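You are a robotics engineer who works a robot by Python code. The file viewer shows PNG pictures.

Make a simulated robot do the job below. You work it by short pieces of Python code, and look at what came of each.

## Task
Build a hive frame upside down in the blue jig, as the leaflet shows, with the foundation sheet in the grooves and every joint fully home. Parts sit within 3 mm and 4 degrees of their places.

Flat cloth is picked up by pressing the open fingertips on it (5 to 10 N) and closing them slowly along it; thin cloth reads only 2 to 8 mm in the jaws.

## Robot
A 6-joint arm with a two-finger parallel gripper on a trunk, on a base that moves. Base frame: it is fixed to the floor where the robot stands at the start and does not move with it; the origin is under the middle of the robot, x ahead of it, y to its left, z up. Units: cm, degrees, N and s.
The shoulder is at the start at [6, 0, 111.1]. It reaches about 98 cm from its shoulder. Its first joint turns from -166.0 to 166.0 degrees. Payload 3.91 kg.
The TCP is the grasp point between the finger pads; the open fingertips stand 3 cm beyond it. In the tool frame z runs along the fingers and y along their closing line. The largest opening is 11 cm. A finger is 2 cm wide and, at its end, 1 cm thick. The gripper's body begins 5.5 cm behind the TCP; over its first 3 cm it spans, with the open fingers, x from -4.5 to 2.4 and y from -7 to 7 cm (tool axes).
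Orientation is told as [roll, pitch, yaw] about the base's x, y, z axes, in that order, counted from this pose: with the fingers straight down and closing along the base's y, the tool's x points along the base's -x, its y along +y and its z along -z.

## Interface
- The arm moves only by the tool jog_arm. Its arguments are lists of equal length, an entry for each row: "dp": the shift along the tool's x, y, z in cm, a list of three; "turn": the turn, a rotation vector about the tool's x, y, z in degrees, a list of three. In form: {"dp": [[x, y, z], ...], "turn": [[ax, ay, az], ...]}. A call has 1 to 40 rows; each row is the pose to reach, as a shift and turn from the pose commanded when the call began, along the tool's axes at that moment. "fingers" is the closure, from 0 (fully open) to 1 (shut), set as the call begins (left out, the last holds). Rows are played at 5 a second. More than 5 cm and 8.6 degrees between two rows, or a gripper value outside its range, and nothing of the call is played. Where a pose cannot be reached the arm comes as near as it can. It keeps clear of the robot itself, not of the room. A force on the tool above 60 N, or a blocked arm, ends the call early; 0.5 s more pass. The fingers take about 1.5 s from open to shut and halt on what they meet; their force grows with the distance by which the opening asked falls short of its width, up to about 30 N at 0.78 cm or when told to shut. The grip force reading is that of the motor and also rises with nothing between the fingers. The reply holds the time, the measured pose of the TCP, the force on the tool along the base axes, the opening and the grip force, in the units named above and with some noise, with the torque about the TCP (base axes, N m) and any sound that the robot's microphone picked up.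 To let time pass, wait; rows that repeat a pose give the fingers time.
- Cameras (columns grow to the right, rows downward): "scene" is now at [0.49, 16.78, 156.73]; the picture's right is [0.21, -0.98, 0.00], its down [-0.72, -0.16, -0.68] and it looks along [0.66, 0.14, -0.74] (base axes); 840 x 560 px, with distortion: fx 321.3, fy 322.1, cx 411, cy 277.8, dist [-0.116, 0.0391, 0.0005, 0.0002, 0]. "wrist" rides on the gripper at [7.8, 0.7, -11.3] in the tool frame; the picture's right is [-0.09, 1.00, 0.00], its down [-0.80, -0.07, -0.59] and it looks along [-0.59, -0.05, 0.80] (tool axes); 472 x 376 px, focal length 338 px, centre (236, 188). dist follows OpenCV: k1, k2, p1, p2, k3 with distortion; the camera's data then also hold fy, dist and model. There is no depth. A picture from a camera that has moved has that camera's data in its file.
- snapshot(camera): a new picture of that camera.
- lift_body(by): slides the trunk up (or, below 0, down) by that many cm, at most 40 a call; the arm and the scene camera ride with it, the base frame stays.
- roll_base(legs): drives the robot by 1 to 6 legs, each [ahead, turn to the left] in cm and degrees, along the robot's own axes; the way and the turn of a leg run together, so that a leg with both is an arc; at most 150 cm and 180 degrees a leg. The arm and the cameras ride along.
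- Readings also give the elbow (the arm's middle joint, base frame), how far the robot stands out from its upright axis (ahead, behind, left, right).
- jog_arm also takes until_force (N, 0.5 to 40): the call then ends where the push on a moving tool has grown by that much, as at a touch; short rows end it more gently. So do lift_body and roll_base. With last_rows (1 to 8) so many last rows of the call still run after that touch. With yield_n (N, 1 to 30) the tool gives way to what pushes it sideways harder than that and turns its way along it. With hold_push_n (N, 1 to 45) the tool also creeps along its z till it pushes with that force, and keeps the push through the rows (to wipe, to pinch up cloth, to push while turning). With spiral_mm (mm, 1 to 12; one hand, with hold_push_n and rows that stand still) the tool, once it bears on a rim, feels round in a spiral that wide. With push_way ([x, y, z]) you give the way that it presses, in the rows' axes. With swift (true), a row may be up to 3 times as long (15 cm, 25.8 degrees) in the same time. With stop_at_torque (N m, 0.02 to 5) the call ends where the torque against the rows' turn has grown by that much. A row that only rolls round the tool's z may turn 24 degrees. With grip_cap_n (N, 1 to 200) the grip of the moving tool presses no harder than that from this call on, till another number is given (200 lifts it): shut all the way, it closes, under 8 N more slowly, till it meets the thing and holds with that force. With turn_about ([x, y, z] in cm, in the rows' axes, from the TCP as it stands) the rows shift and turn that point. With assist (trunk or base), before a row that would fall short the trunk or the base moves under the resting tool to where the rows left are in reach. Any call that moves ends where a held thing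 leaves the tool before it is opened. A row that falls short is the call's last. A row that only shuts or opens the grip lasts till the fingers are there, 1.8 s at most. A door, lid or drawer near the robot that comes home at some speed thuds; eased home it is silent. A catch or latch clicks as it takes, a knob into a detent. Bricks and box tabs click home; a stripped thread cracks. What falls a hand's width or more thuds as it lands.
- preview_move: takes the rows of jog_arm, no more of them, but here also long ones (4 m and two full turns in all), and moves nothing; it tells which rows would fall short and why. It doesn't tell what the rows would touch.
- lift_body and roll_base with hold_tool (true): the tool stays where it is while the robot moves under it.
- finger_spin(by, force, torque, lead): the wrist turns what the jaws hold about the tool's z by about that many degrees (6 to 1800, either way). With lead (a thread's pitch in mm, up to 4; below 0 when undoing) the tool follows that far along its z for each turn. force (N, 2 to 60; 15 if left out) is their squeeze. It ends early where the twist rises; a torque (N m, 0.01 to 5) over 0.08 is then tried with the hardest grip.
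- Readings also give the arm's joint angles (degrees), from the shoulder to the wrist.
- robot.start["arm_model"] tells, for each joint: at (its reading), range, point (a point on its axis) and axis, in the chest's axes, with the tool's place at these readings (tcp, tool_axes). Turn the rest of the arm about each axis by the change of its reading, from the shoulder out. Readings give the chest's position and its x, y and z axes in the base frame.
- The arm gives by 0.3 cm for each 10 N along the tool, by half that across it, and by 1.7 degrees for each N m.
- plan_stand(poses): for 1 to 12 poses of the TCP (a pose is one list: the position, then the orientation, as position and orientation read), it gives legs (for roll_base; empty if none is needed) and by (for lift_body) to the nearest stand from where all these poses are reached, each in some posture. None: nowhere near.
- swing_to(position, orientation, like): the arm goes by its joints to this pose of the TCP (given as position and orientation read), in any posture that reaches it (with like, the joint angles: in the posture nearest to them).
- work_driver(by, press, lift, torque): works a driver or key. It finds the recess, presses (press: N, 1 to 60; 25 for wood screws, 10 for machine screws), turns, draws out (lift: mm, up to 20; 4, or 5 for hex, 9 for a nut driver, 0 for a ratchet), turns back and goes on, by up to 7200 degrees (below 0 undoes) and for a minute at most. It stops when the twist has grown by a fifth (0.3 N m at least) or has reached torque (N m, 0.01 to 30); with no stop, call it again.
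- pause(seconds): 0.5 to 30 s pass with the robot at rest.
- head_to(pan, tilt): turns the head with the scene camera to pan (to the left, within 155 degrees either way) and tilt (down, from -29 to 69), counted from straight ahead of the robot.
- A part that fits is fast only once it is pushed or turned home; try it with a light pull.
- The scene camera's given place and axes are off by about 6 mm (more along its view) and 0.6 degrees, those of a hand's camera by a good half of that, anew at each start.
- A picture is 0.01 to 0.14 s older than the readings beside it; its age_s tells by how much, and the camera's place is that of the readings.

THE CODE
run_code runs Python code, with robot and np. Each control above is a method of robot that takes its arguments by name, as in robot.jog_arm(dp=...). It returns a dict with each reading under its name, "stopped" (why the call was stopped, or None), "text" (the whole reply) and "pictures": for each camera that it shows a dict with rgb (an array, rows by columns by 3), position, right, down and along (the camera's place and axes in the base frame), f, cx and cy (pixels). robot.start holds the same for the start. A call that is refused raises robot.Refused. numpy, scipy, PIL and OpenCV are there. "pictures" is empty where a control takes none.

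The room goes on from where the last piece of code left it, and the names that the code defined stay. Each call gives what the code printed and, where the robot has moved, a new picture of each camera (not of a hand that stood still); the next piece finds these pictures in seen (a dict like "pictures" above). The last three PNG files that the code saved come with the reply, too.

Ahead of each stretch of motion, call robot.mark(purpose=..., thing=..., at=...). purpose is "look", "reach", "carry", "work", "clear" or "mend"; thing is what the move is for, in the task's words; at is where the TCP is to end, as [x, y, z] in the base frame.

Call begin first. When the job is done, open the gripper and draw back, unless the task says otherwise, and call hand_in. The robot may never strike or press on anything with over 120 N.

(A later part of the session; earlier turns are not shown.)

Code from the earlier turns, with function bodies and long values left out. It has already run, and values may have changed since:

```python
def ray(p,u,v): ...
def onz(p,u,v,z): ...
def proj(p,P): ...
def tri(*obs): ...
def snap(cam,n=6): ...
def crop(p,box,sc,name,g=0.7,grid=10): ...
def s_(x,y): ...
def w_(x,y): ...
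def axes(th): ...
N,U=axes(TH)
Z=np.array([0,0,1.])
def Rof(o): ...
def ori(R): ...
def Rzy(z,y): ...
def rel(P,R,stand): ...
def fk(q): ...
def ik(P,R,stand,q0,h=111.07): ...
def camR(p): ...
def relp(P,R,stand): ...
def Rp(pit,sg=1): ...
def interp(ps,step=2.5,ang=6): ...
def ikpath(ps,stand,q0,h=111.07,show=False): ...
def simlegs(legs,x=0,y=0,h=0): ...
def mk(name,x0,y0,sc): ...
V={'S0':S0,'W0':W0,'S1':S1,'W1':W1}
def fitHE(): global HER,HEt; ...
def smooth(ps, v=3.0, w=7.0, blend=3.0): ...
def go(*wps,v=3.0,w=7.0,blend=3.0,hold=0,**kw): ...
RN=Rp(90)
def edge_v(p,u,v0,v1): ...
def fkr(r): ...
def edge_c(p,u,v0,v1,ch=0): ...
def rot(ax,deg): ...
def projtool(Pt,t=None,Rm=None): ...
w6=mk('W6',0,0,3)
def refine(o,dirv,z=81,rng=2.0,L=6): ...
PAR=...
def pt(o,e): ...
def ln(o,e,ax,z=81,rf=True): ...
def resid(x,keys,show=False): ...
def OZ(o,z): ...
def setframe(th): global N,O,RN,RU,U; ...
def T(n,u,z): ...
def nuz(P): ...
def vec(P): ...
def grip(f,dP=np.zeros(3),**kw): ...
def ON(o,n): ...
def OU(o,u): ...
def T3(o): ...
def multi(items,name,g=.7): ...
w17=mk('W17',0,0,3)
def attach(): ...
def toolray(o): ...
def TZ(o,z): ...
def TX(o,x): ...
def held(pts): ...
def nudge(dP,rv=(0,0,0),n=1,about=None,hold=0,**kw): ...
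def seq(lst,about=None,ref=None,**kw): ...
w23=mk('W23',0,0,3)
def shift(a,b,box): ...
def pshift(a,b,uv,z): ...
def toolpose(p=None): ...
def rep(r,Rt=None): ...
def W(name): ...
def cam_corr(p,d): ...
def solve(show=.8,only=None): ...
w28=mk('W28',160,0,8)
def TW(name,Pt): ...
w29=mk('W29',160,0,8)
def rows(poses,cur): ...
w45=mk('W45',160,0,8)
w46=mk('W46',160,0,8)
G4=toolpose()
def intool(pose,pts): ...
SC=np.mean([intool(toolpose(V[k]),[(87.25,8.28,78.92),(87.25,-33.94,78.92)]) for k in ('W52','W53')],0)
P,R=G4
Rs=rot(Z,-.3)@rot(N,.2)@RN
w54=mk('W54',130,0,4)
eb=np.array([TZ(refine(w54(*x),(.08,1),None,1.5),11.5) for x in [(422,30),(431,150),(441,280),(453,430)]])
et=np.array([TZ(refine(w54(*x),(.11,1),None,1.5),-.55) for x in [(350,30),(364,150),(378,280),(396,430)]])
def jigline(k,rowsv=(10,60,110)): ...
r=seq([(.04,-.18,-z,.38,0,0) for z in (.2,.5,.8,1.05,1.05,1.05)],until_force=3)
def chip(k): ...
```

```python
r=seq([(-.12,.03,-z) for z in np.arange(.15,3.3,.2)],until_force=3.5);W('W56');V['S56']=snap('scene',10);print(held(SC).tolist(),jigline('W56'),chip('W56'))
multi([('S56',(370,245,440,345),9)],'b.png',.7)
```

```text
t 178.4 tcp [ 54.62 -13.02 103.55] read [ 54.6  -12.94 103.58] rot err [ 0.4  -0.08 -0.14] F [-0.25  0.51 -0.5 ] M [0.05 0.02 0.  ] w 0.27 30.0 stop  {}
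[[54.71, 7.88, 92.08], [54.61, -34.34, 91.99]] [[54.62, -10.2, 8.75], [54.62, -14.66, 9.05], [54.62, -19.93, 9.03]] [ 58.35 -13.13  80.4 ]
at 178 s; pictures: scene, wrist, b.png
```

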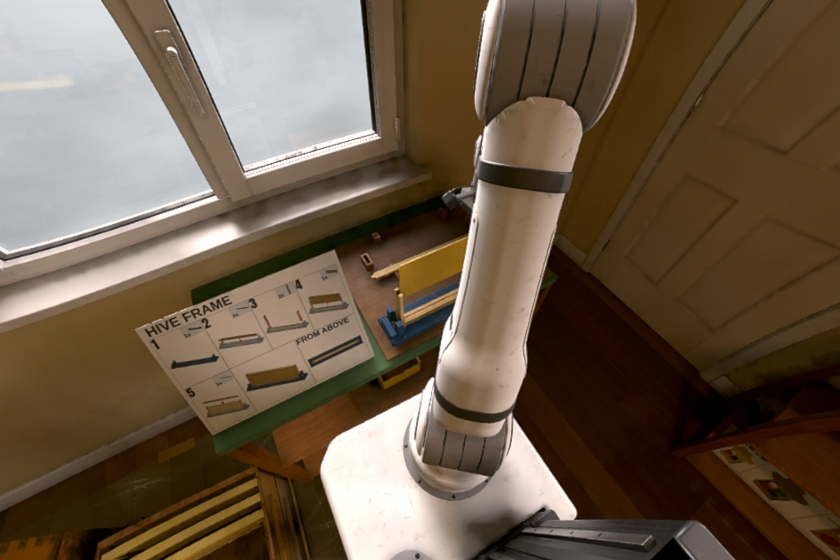

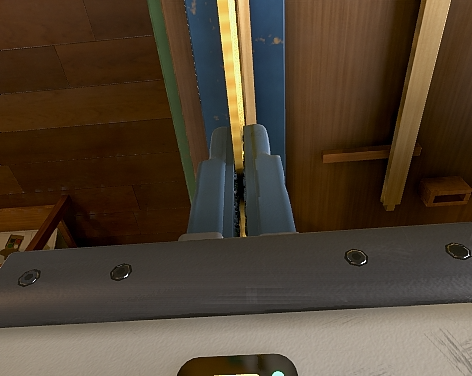

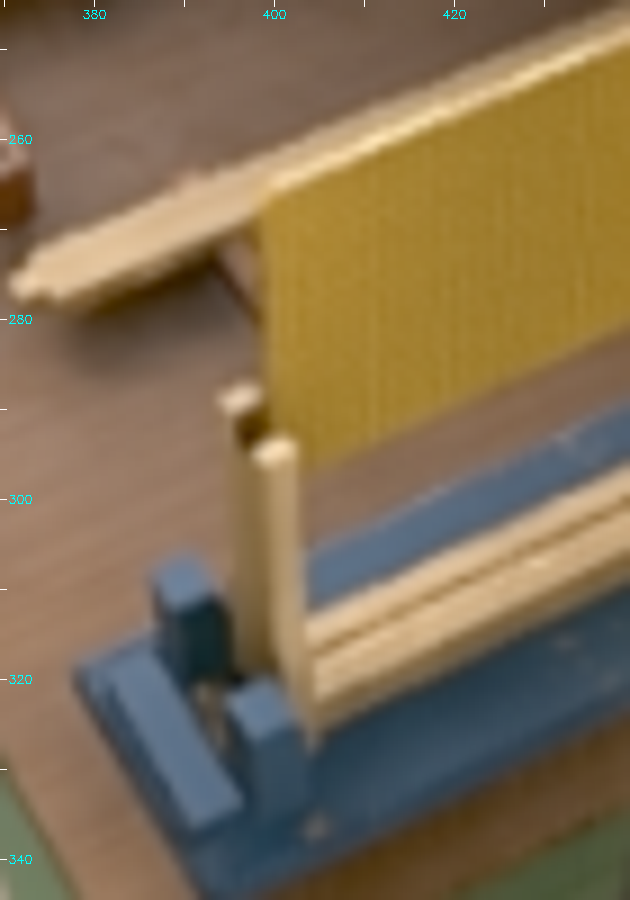

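```python
r=seq([(0,.05,-z,-.05,0,0) for z in list(np.arange(.45,9.1,.45))+list(np.arange(9.25,11.3,.2))],until_force=5);W('W57');V['S57']=snap('scene',10);print(held(SC).tolist(),jigline('W57'),chip('W57'))
multi([('S57',(370,245,440,345),9),('S57',(495,205,560,295),9)],'b.png',.7);crop(V['W57'],(160,0,320,130),7,'a.png',1)
```

```text
t 184.5 tcp [ 54.7  -12.98  93.39] read [ 54.7  -12.97  93.46] rot err [ 0.33 -0.15 -0.06] F [0.57 0.44 0.4 ] M [-0.05  0.01 -0.02] w 0.27 29.6 stop stopped in row 28: the force on the tool changed by as much as was asked; the commanded po {}
[[54.78, 7.91, 81.9], [54.73, -34.31, 81.86]] [[54.72, -8.7, 8.95], [54.68, -11.84, 9.02], [54.74, -15.56, 8.92]] [ 58.4  -13.09  80.4 ]
at 184 s; pictures: scene, wrist, b.png, a.png
```

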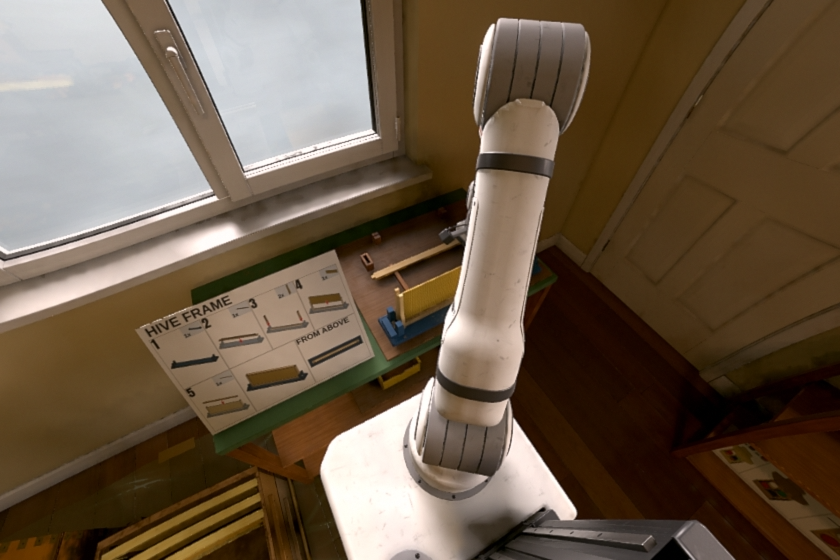

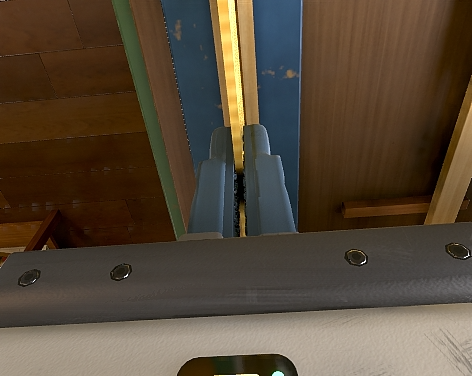

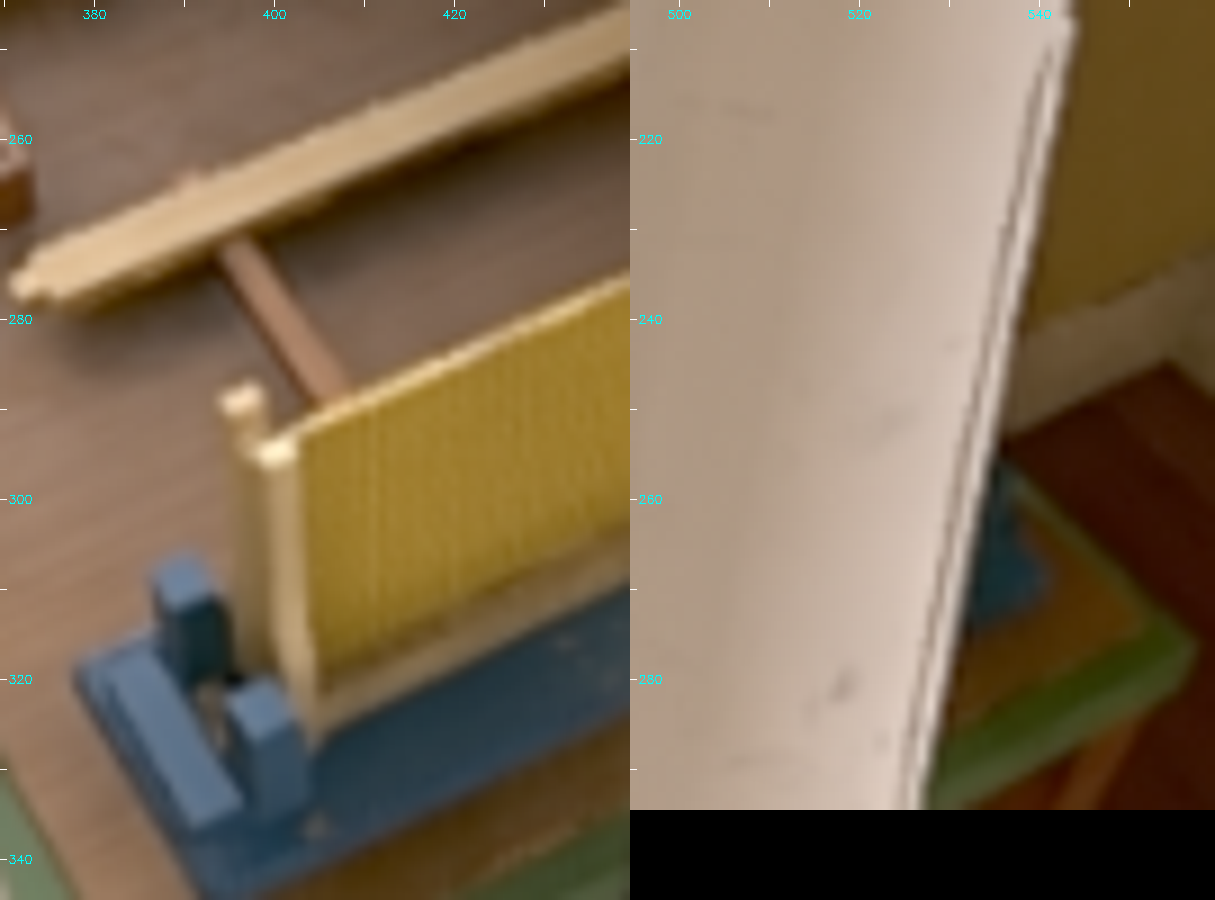

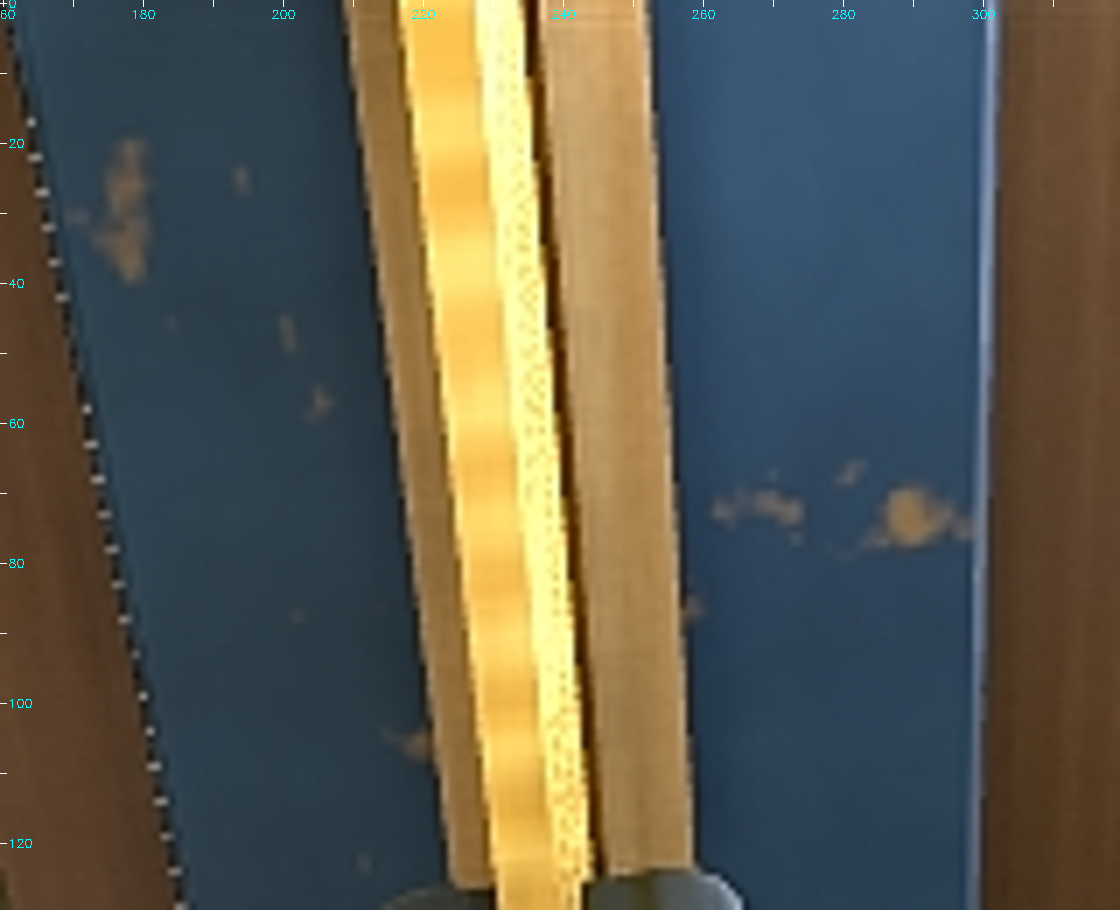

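```python
robot.mark(purpose='work',thing='foundation sheet',at=list(T(54.7,-13,93.3)))
r=seq([(0,0,-z) for z in (.15,.3,.42,.42,.42,.42)]);W('W58');print(held(SC).tolist())
for k in ('W57','W58'):
  w57=mk(k,160,0,7)
  for xs,y in [((353,531,652),70),((439,586,690),800)]:
    print(k,[OZ(refine(w57(x,y),U,82,1.8),82.2)[0] for x in xs])
print('groove floor/top by stereo',T3([w28(464,464),w29(500,578)]),T3([w45(497,509),w46(473,575)]))
crop(V['W13'],(215,150,275,240),10,'a.png',.8);multi([('W17',(170,180,200,212),16),('W28',(212,45,255,75),16)],'b.png',1)
```

```text
t 185.7 tcp [ 54.72 -12.96  93.38] read [ 54.72 -12.96  93.45] rot err [ 0.34 -0.11 -0.07] F [-0.72  1.3   9.4 ] M [-0.19  0.15 -0.06] w 0.27 29.6 stop  {'mean force': [-0.78, 1.52, 10.06]}
[[54.78, 7.92, 81.89], [54.73, -34.3, 81.85]]
W57 [np.float64(53.43), np.float64(54.91), np.float64(55.96)]
W57 [np.float64(53.44), np.float64(54.9), np.float64(55.97)]
W58 [np.float64(53.45), np.float64(54.9), np.float64(55.97)]
W58 [np.float64(53.45), np.float64(54.88), np.float64(55.97)]
groove floor/top by stereo (array([56.27,  8.5 , 79.91]), [0.07, 0.07]) (array([ 53.47, -33.67,  82.97]), [0.07, 0.07])
at 186 s; pictures: scene, wrist, a.png, b.png
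```

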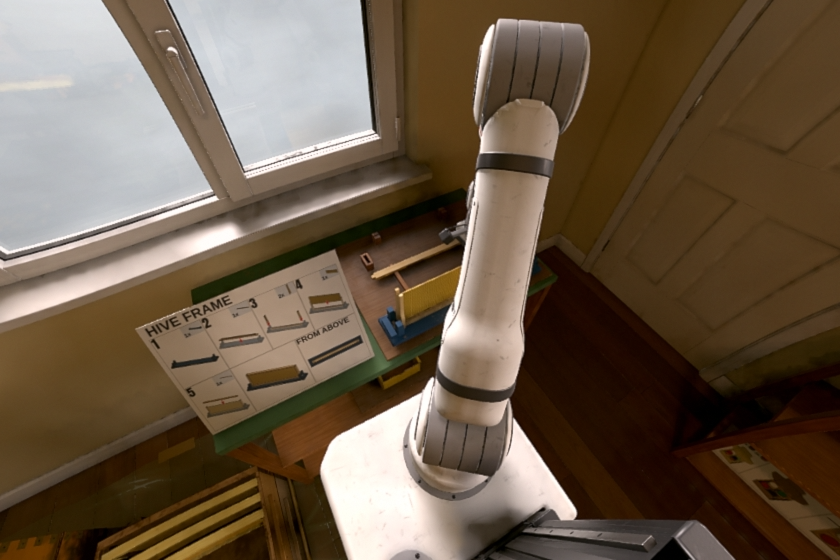

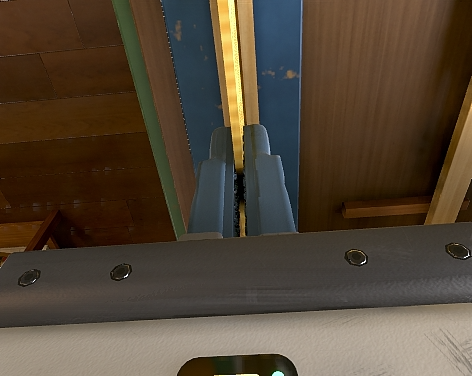

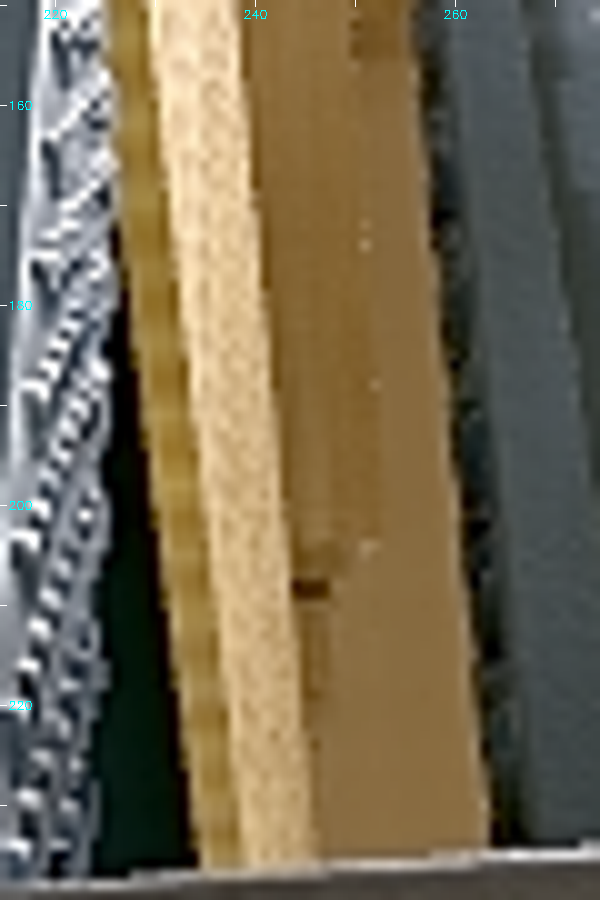

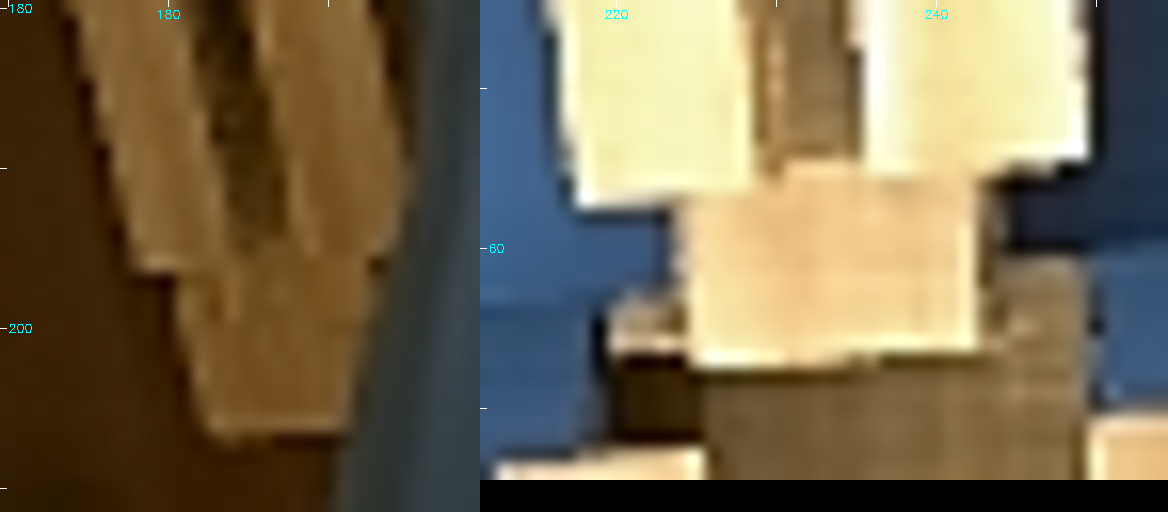

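```python
robot.mark(purpose='clear',thing='foundation sheet',at=list(T(54.7,-13,99)))
r=seq([(0,0,.2),(0,0,.38)])
grip(1-4.2/11);W('W59')
r=go((T(54.75,-13,99.3),RN),v=2.5);W('W60')
robot.mark(purpose='reach',thing='bottom bar',at=list(T(72.68,-13.3,82.6)))
Rb=rot(Z,-.2)@RN
r=go((T(61,-13.1,100),RN),(T(72.68,-13.3,96),Rb),(T(72.68,-13.3,87),Rb),v=3,blend=2,hold=2);W('W61');V['S61']=snap('scene',10)
crop(V['W61'],(0,0,472,260),3,'a.png',.7);crop(V['W60'],(150,0,330,250),4,'b.png',.9)
```

```text
t 187.0 tcp [ 54.68 -13.01  93.38] read [ 54.68 -13.01  93.45] rot err [ 0.41 -0.12 -0.18] F [0.92 0.85 2.7 ] M [ 0.24 -0.05  0.03] w 0.27 29.7 stop  {}
t 188.0 tcp [ 54.7  -12.98  93.36] read [ 54.81 -12.86  93.36] rot err None F [ 0.26  0.76 -0.1 ] M [-0.01 -0.01 -0.01] w 4.16 0.1 stop  {'mean force': [-0.12, 0.14, 1.0]}
t 189.4 tcp [ 54.75 -13.14  99.28] read [ 54.74 -13.11  99.27] rot err [ 0.09  0.11 -0.11] F [-0.44  0.26  0.7 ] M [-0.01 -0.01  0.  ] w 4.16 0.0 stop  {}
t 192.4 tcp [ 72.78 -13.16  86.95] read [ 72.82 -13.13  87.02] rot err [-0.14 -0.17  0.04] F [ 0.41 -0.35  0.2 ] M [-0.01  0.01 -0.04] w 4.16 0.0 stop  {'mean force': [0.13, -0.14, -0.42]}
at 192 s; pictures: scene, wrist, a.png, b.png
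```

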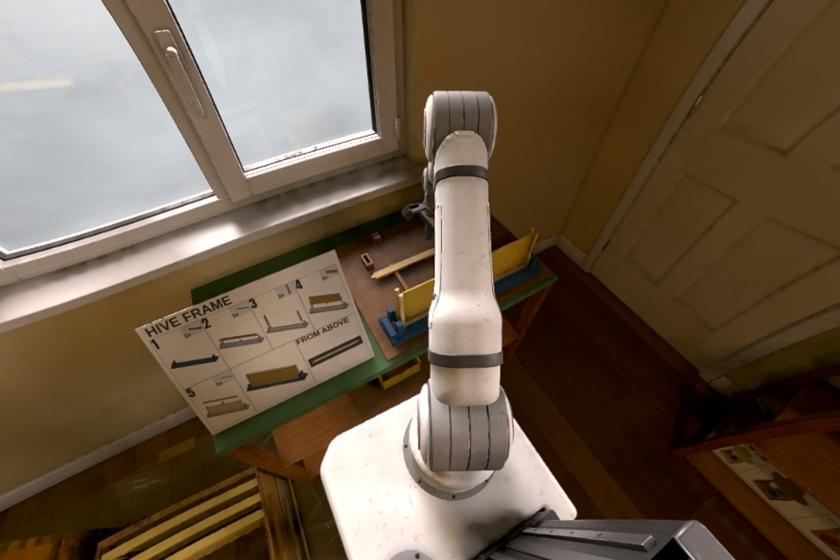

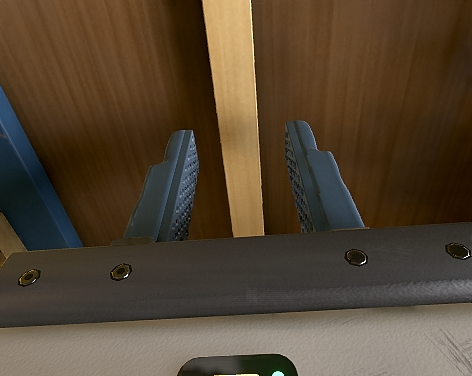

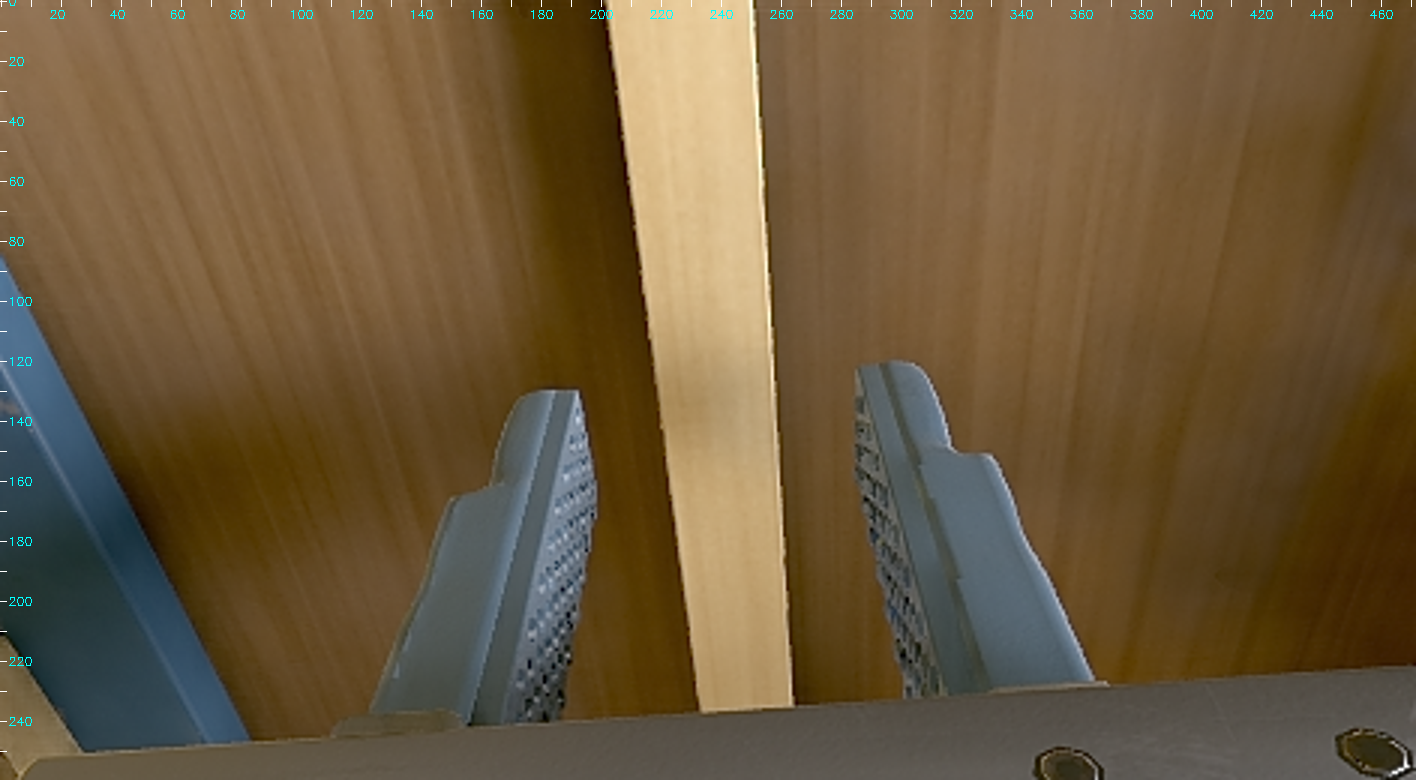

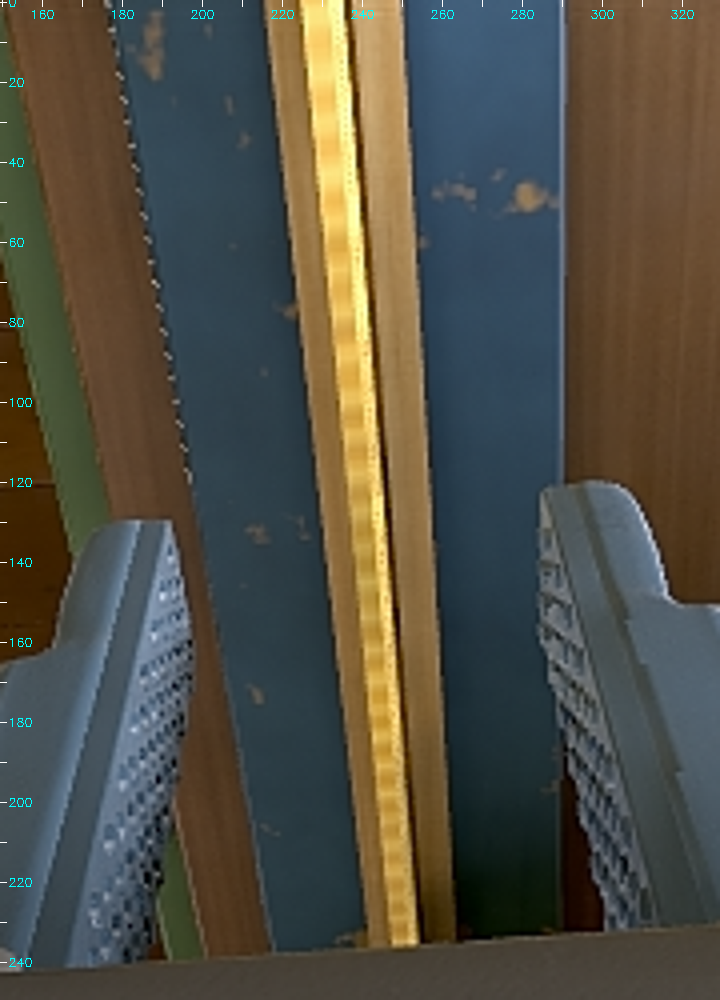

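```python
w61=mk('W61',0,0,3)
e=np.array([OZ(refine(w61(*x),U,81),80.9) for x in [(611,30),(756,30),(698,680),(792,680)]]);print(e.tolist())
cn=e[:,0].mean()
r=go((T(cn,-13.3,82.6),Rb),v=1.6,hold=2);W('W62')
P,R=toolpose();assert np.abs(nuz(P)-[cn,-13.3,82.6]).max()<.35
grip(1);W('W63');G5=toolpose()
BC=np.mean([intool(toolpose(V[k]),[(72.7,7.44,79.95),(72.7,-34.05,79.95)]) for k in ('W62','W63')],0);print(BC)
```

```text
[[71.6, -7.76, 80.9], [73.81, -7.97, 80.9], [71.55, -21.29, 80.9], [73.78, -21.5, 80.9]]
t 194.0 tcp [ 72.63 -13.3   82.61] read [ 72.6  -13.21  82.66] rot err [-0.12 -0.15  0.01] F [0.29 0.22 0.5 ] M [-0.03 -0.02  0.  ] w 4.16 0.1 stop  {'mean force': [0.02, -0.08, -0.02]}
t 195.0 tcp [ 72.66 -13.31  82.67] read [ 72.59 -13.23  82.65] rot err None F [-0.51  0.07 -0.5 ] M [-0.04  0.   -0.05] w 2.09 30.1 stop  {'mean force': [-0.2, 0.1, 0.09]}
[[ 2.07477472e+01 -4.06141497e-04  2.68966487e+00]
 [-2.07419809e+01  1.15806487e-01  2.68605317e+00]]
at 195 s; pictures: scene, wrist
```

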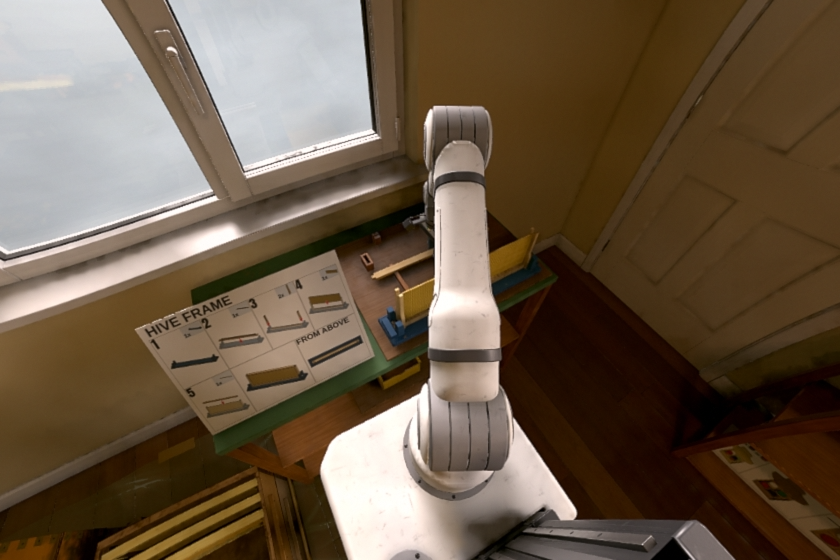

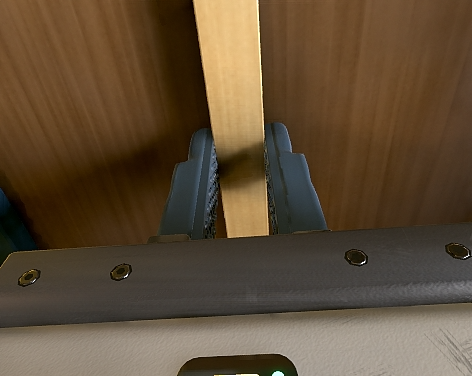

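```python
robot.mark(purpose='carry',thing='bottom bar',at=list(T(54.77,-13.08,96.7)))
Rb=rot(Z,-.15)@RN
r=go((T(72.6,-13.3,87),Rb),(T(65,-13.2,100.5),Rb),(T(56,-13.08,100.5),Rb),(T(54.85,-13.08,98.8),Rb),v=2.6,blend=1.5,hold=4);W('W64');V['S64']=snap('scene',10)
crop(V['W64'],(130,0,360,250),4,'a.png',.9);multi([('S64',(370,255,440,345),9)],'b.png',.8)
for v,ul,ur in [(10,194,259),(110,209,263.5),(225,225.5,268)]:
    a=TZ(refine(('W64',ul,v),(.15,1),None),1.75);b_=TZ(refine(('W64',ur,v),(.03,1),None),1.75);print('bar',a,b_,(a+b_)[1]/2)
BC[:,1]=0;print(held(BC).tolist(),jigline('W64'),chip('W64'))
```

```text
t 198.7 tcp [ 54.63 -13.15  98.46] read [ 54.64 -13.12  98.46] rot err [-0.01 -0.18  0.03] F [0.38 0.19 0.  ] M [0.03 0.01 0.01] w 2.09 30.6 stop  {'mean force': [0.41, -0.15, -0.58]}
bar [ 6.03  -1.099  1.75 ] [5.829 1.124 1.75 ] 0.012500000000000067
bar [ 2.356 -1.096  1.75 ] [2.157 1.111 1.75 ] 0.007499999999999951
bar [-4.022 -1.102  1.75 ] [-4.225  1.127  1.75 ] 0.012499999999999956
[[54.68, 7.6, 95.77], [54.6, -33.89, 95.78]] [[54.7, -9.72, 8.97], [54.78, -13.52, 8.83], [54.68, -18.04, 9.02]] [ 58.39 -13.14  80.4 ]
at 199 s; pictures: scene, wrist, a.png, b.png
```

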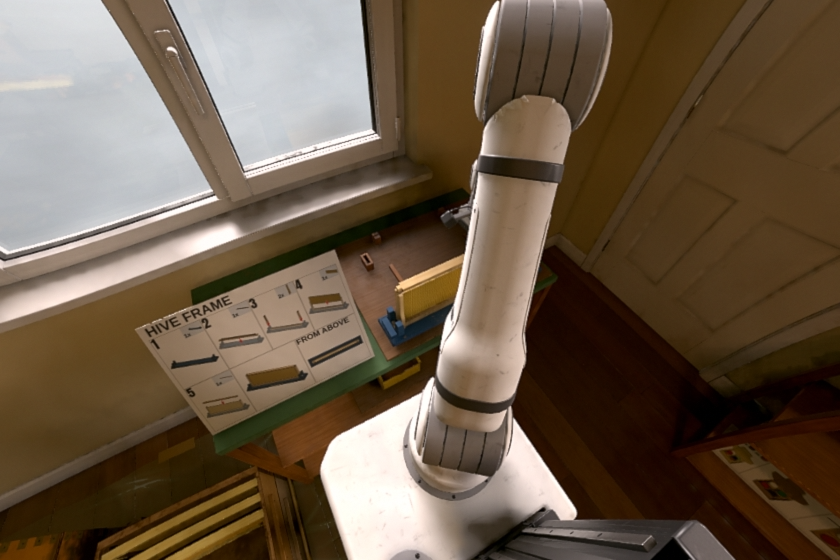

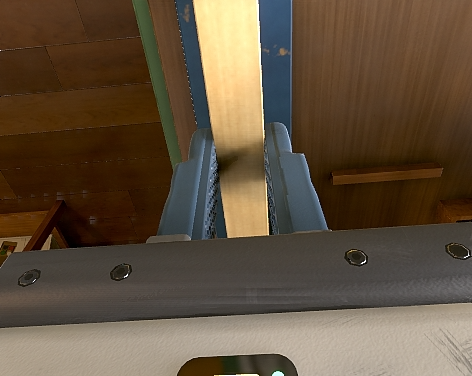

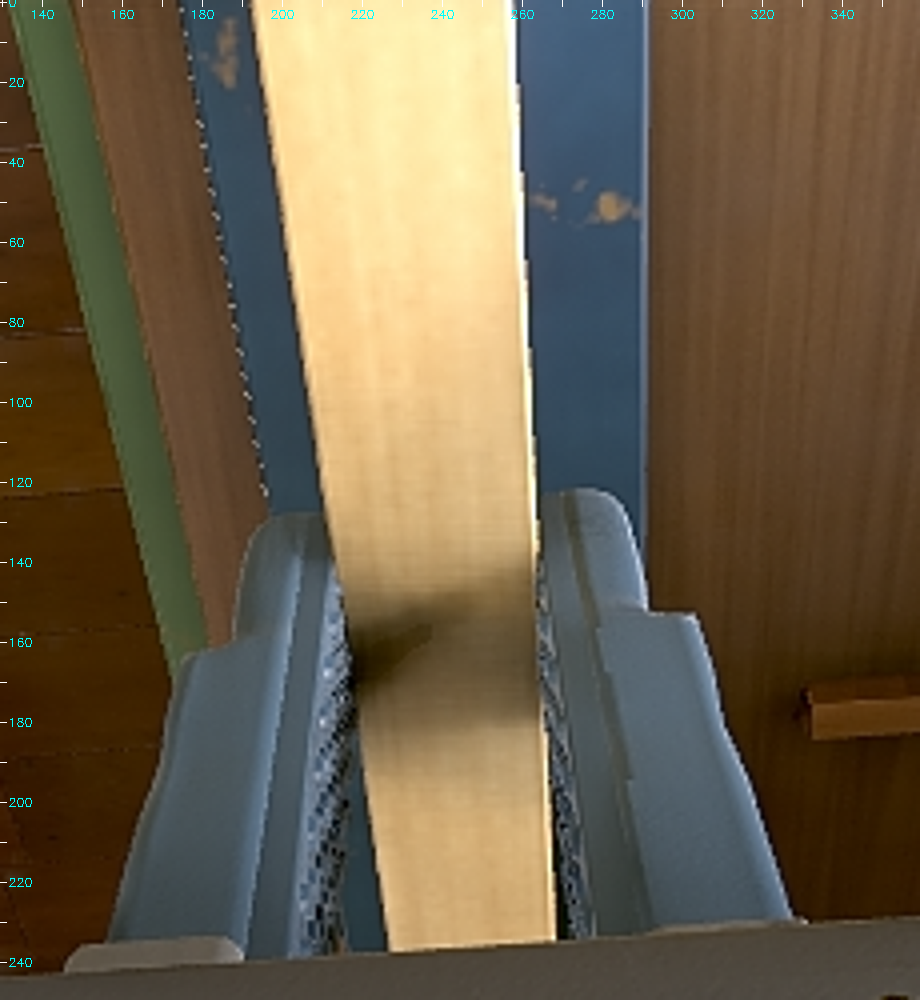

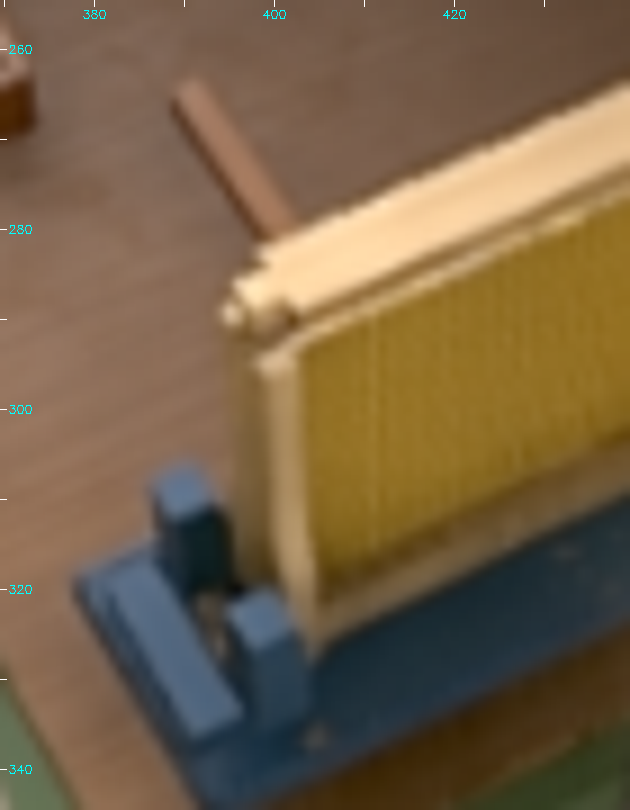

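```python
r=seq([(.07,.03,-z) for z in np.arange(.1,2.3,.14)],until_force=4);W('W65');V['S65']=snap('scene',10);print(held(BC).tolist(),jigline('W65'),chip('W65'))
multi([('S65',(370,255,440,345),9)],'b.png',.8)
```

```text
t 201.3 tcp [ 54.87 -12.89  97.52] read [ 54.96 -12.9   97.62] rot err [ 0.12 -0.2  -0.12] F [-0.29 -0.22 -0.8 ] M [ 0.03 -0.01 -0.01] w 2.09 30.5 stop stopped in row 11: the force on the tool changed by as much as was asked; the commanded po {}
[[54.93, 7.86, 94.88], [54.84, -33.63, 94.79]] [[54.86, -9.25, 8.7], [54.82, -12.93, 8.99], [54.87, -17.3, 8.92]] [ 58.53 -13.1   80.4 ]
at 201 s; pictures: scene, wrist, b.png
```

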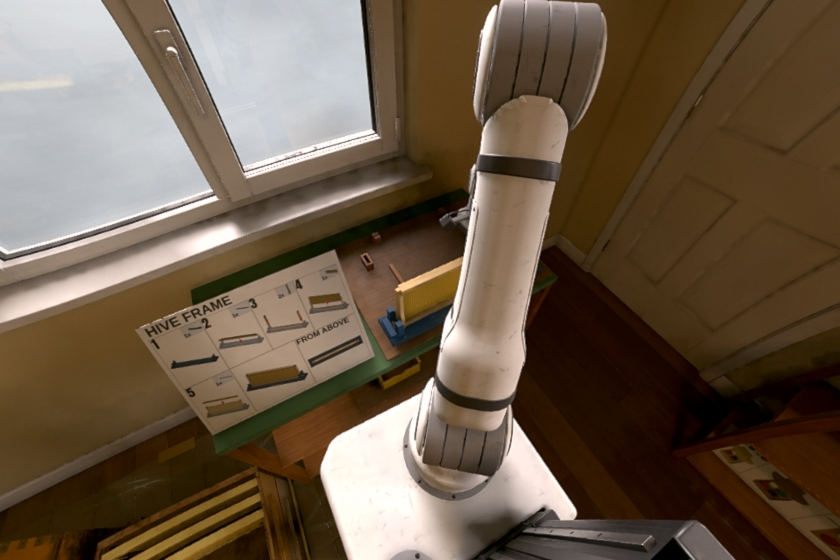

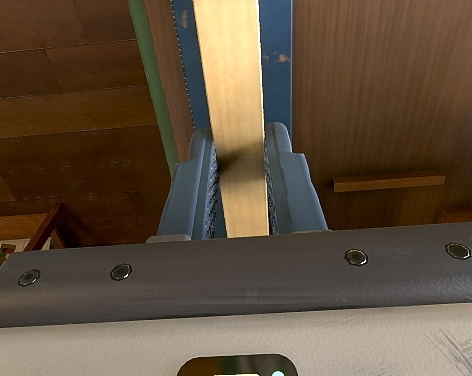

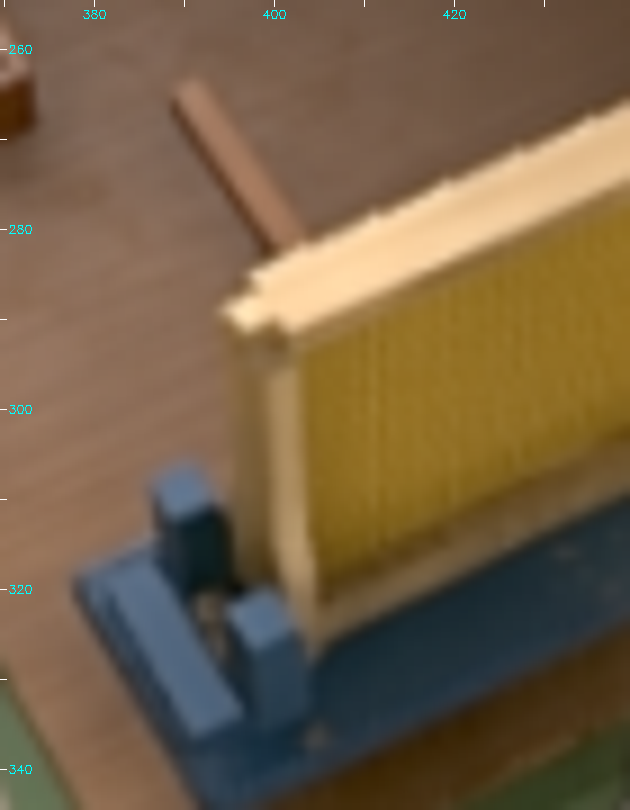

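```python
r=seq([(-.02,-.1,.08),(-.03,-.2,.08),(-.03,-.2,.05)]+[(-.03,-.2,-z) for z in np.arange(.05,1.4,.13)],until_force=4);W('W66');V['S66']=snap('scene',10);print(held(BC).tolist(),jigline('W66'),chip('W66'))
multi([('S66',(370,255,440,345),9)],'b.png',.8)
```

```text
t 203.9 tcp [ 54.92 -13.21  97.05] read [ 54.93 -13.11  97.16] rot err [-0.29 -0.21 -0.08] F [-0.12  0.57  0.2 ] M [-0.12  0.01 -0.02] w 2.09 29.9 stop stopped in row 10: the force on the tool changed by as much as was asked; the commanded po {}
[[54.96, 7.52, 94.26], [54.9, -33.97, 94.47]] [[54.8, -9.61, 8.79], [54.84, -13.24, 8.94], [54.83, -17.54, 8.98]] [ 58.51 -13.12  80.4 ]
at 204 s; pictures: scene, wrist, b.png
```

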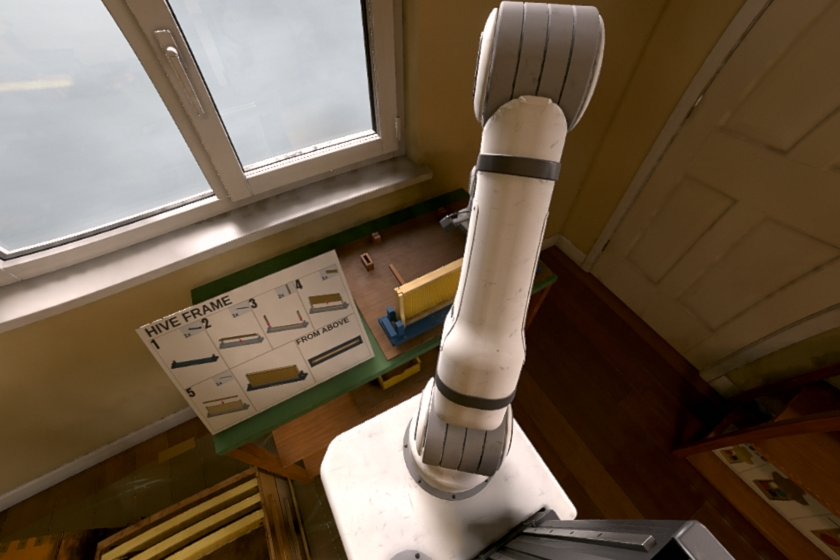

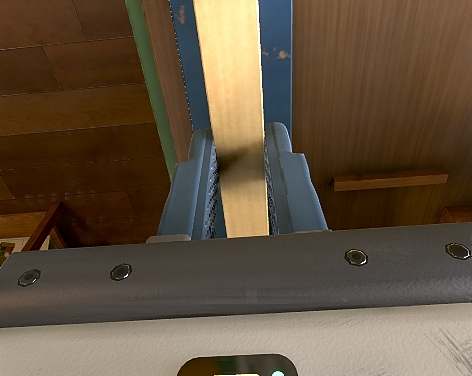

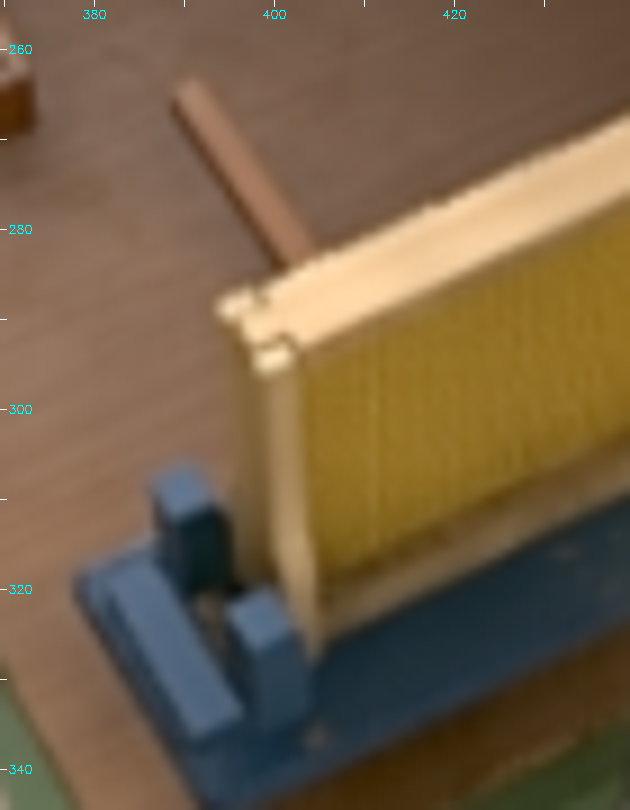

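```python
def barline(k):
    L=[];Rr_=[]
    for v in list(range(6,128,5))+list(range(195,232,5)):
        L.append(refine((k,194+(v-10)*.1465,v),(.15,1),None,2.2,3)[1:]);Rr_.append(refine((k,259+(v-10)*.042,v),(.04,1),None,2.2,3)[1:])
    L=np.array(L);Rr_=np.array(Rr_);a=np.polyfit(L[:,1],L[:,0],1);c=np.polyfit(Rr_[:,1],Rr_[:,0],1)
    ns=[]
    for q in (a,c):
        t,d1=toolray((k,np.polyval(q,0),0));_,d2=toolray((k,np.polyval(q,230),230));ns.append(np.cross(d1,d2))
    d=np.cross(*ns);d/=d[0]
    return np.degrees(d[1:]).round(2),np.polyval(c-a,[0,230]).round(2)
for k in ('W63','W64','W65','W66'): print(k,barline(k))
print(shift('W64','W66',(205,10,250,70)),shift('W64','W65',(205,10,250,70)))
multi([('S61',(385,275,415,305),14),('S65',(385,275,415,305),14),('S66',(385,275,415,305),14)],'b.png',1.3)
```

```text
W63 (array([-0.  ,  0.21]), array([65.37, 42.21]))
W64 (array([0.01, 0.2 ]), array([65.67, 42.39]))
W65 (array([0.01, 0.06]), array([65.71, 42.34]))
W66 (array([0.02, 1.06]), array([65.2 , 42.61]))
Traceback (most recent call last):
  File "code85", line 13, in <module>
    print(shift('W64','W66',(205,10,250,70)),shift('W64','W65',(205,10,250,70)))
          ~~~~~^^^^^^^^^^^^^^^^^^^^^^^^^^^^^
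  File "code51", line 4, in shift
    return cv2.findTransformECC(A,B,np.eye(2,3,dtype='f4'),cv2.MOTION_TRANSLATION)[1][:,2].round(2)
           ~~~~~~~~~~~~~~~~~~~~^^^^^^^^^^^^^^^^^^^^^^^^^^^^^^^^^^^^^^^^^^^^^^^^^^^
cv2.error: OpenCV(4.12.0) /io/opencv/modules/video/src/ecc.cpp:574: error: (-7:Iterations do not converge) NaN encountered. in function 'findTransformECC'
at 204 s; pictures: none, as the robot has not moved
```

```python
r=seq([(-.08,.1,0,0,0,-.1),(-.1,.12,0,0,0,-.12)]+[(-.1,.12,-z,min(z/.42,1)*1.1,0,-.12) for z in np.arange(.07,.8,.08)],until_force=6);W('W67');V['S67']=snap('scene',10)
def barends(k):
    t=np.radians(barline(k)[0][1]-.2);B=BC.copy();B[:,2]+=t*B[:,0];return TW(k,B).tolist()
print(barends('W67'),barline('W67'),chip('W67'))
```

```text
t 206.5 tcp [ 54.73 -13.11  96.59] read [ 54.76 -13.15  96.6 ] rot err [ 0.95 -0.15 -0.54] F [-0.73 -0.91  4.6 ] M [0.13 0.01 0.11] w 2.09 29.6 stop  {}
[[54.94, 7.68, 93.91], [54.54, -33.81, 93.9]] (array([-0.03,  1.14]), array([65.18, 42.65])) [ 58.5  -13.11  80.4 ]
at 207 s; pictures: scene, wrist
```

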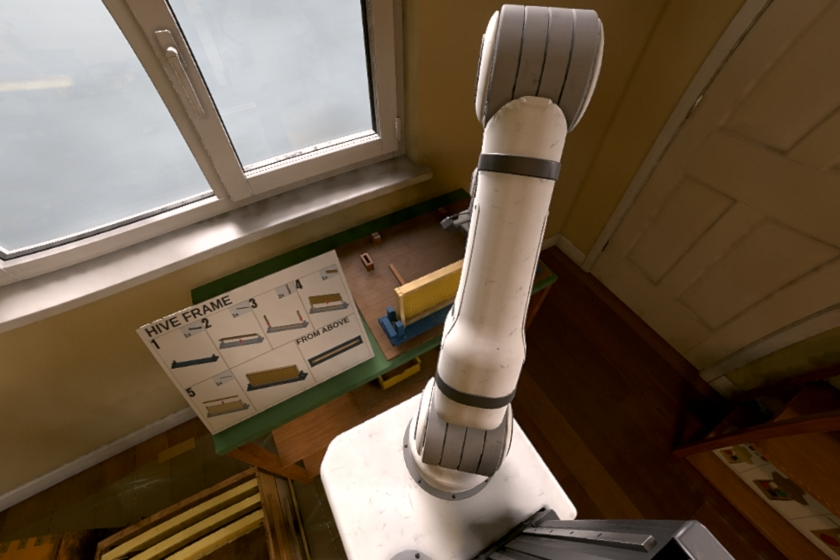

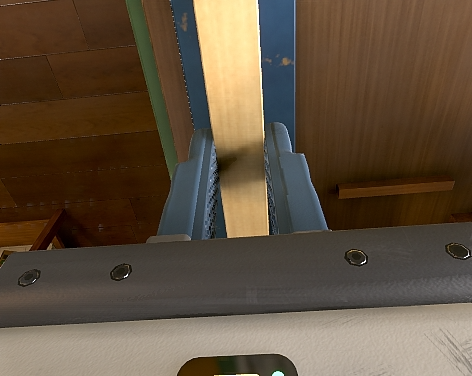

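```python
robot.mark(purpose='work',thing='bottom bar',at=list(T(54.77,-13.1,96.55)))
r=seq([(.04,0,-z,0,0,.3) for z in (.1,.2,.3,.3,.3,.3)]);W('W68');print(barends('W68'))
robot.mark(purpose='clear',thing='bottom bar',at=list(T(54.77,-13.1,100)))
r=seq([(0,0,.2),(0,0,.38)])
grip(1-3.8/11);W('W69')
r=go((T(54.77,-13.1,100),RN),v=2)
robot.mark(purpose='reach',thing='right joint of the bottom bar',at=list(T(54.72,-32.5,98)))
r=go((T(54.72,-22,101),RN),(T(54.72,-32.5,100),RN),v=3,hold=2);W('W70');V['S70']=snap('scene',10)
crop(V['W70'],(180,60,300,190),8,'a.png',.8);multi([('S70',(370,255,440,345),9)],'b.png',1)
```

```text
t 207.8 tcp [ 54.76 -13.21  96.56] read [ 54.82 -13.23  96.51] rot err [ 0.93 -0.12 -0.1 ] F [ 0.26  0.44 11.7 ] M [ 0.04  0.02 -0.06] w 2.09 29.6 stop  {'mean force': [-0.22, 0.43, 12.06]}
[[54.8, 7.58, 93.95], [54.73, -33.91, 93.8]]
t 208.5 tcp [ 54.74 -13.18  96.57] read [ 54.8  -13.21  96.51] rot err [ 0.93 -0.05 -0.09] F [-0.25  0.51  3.8 ] M [-0.03 -0.02 -0.05] w 2.09 29.3 stop  {}
t 209.7 tcp [ 54.77 -13.17  96.59] read [ 54.83 -13.19  96.53] rot err None F [ 0.   0.  -0.7] M [-0.03  0.02  0.01] w 3.79 0.0 stop  {'mean force': [-0.04, 0.28, -0.32]}
t 210.8 tcp [ 54.79 -12.87  99.9 ] read [ 54.83 -12.92  99.93] rot err [0.01 0.03 0.06] F [ 0.38 -0.13  0.2 ] M [ 0.05  0.02 -0.02] w 3.79 0.2 stop  {}
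t 213.0 tcp [ 54.68 -32.55  99.73] read [ 54.65 -32.54  99.75] rot err [ 0.02  0.   -0.03] F [-0.19  0.7  -0.8 ] M [-0.01 -0.04  0.  ] w 3.79 0.2 stop  {'mean force': [0.23, 0.25, 0.13]}
at 213 s; pictures: scene, wrist, a.png, b.png
```

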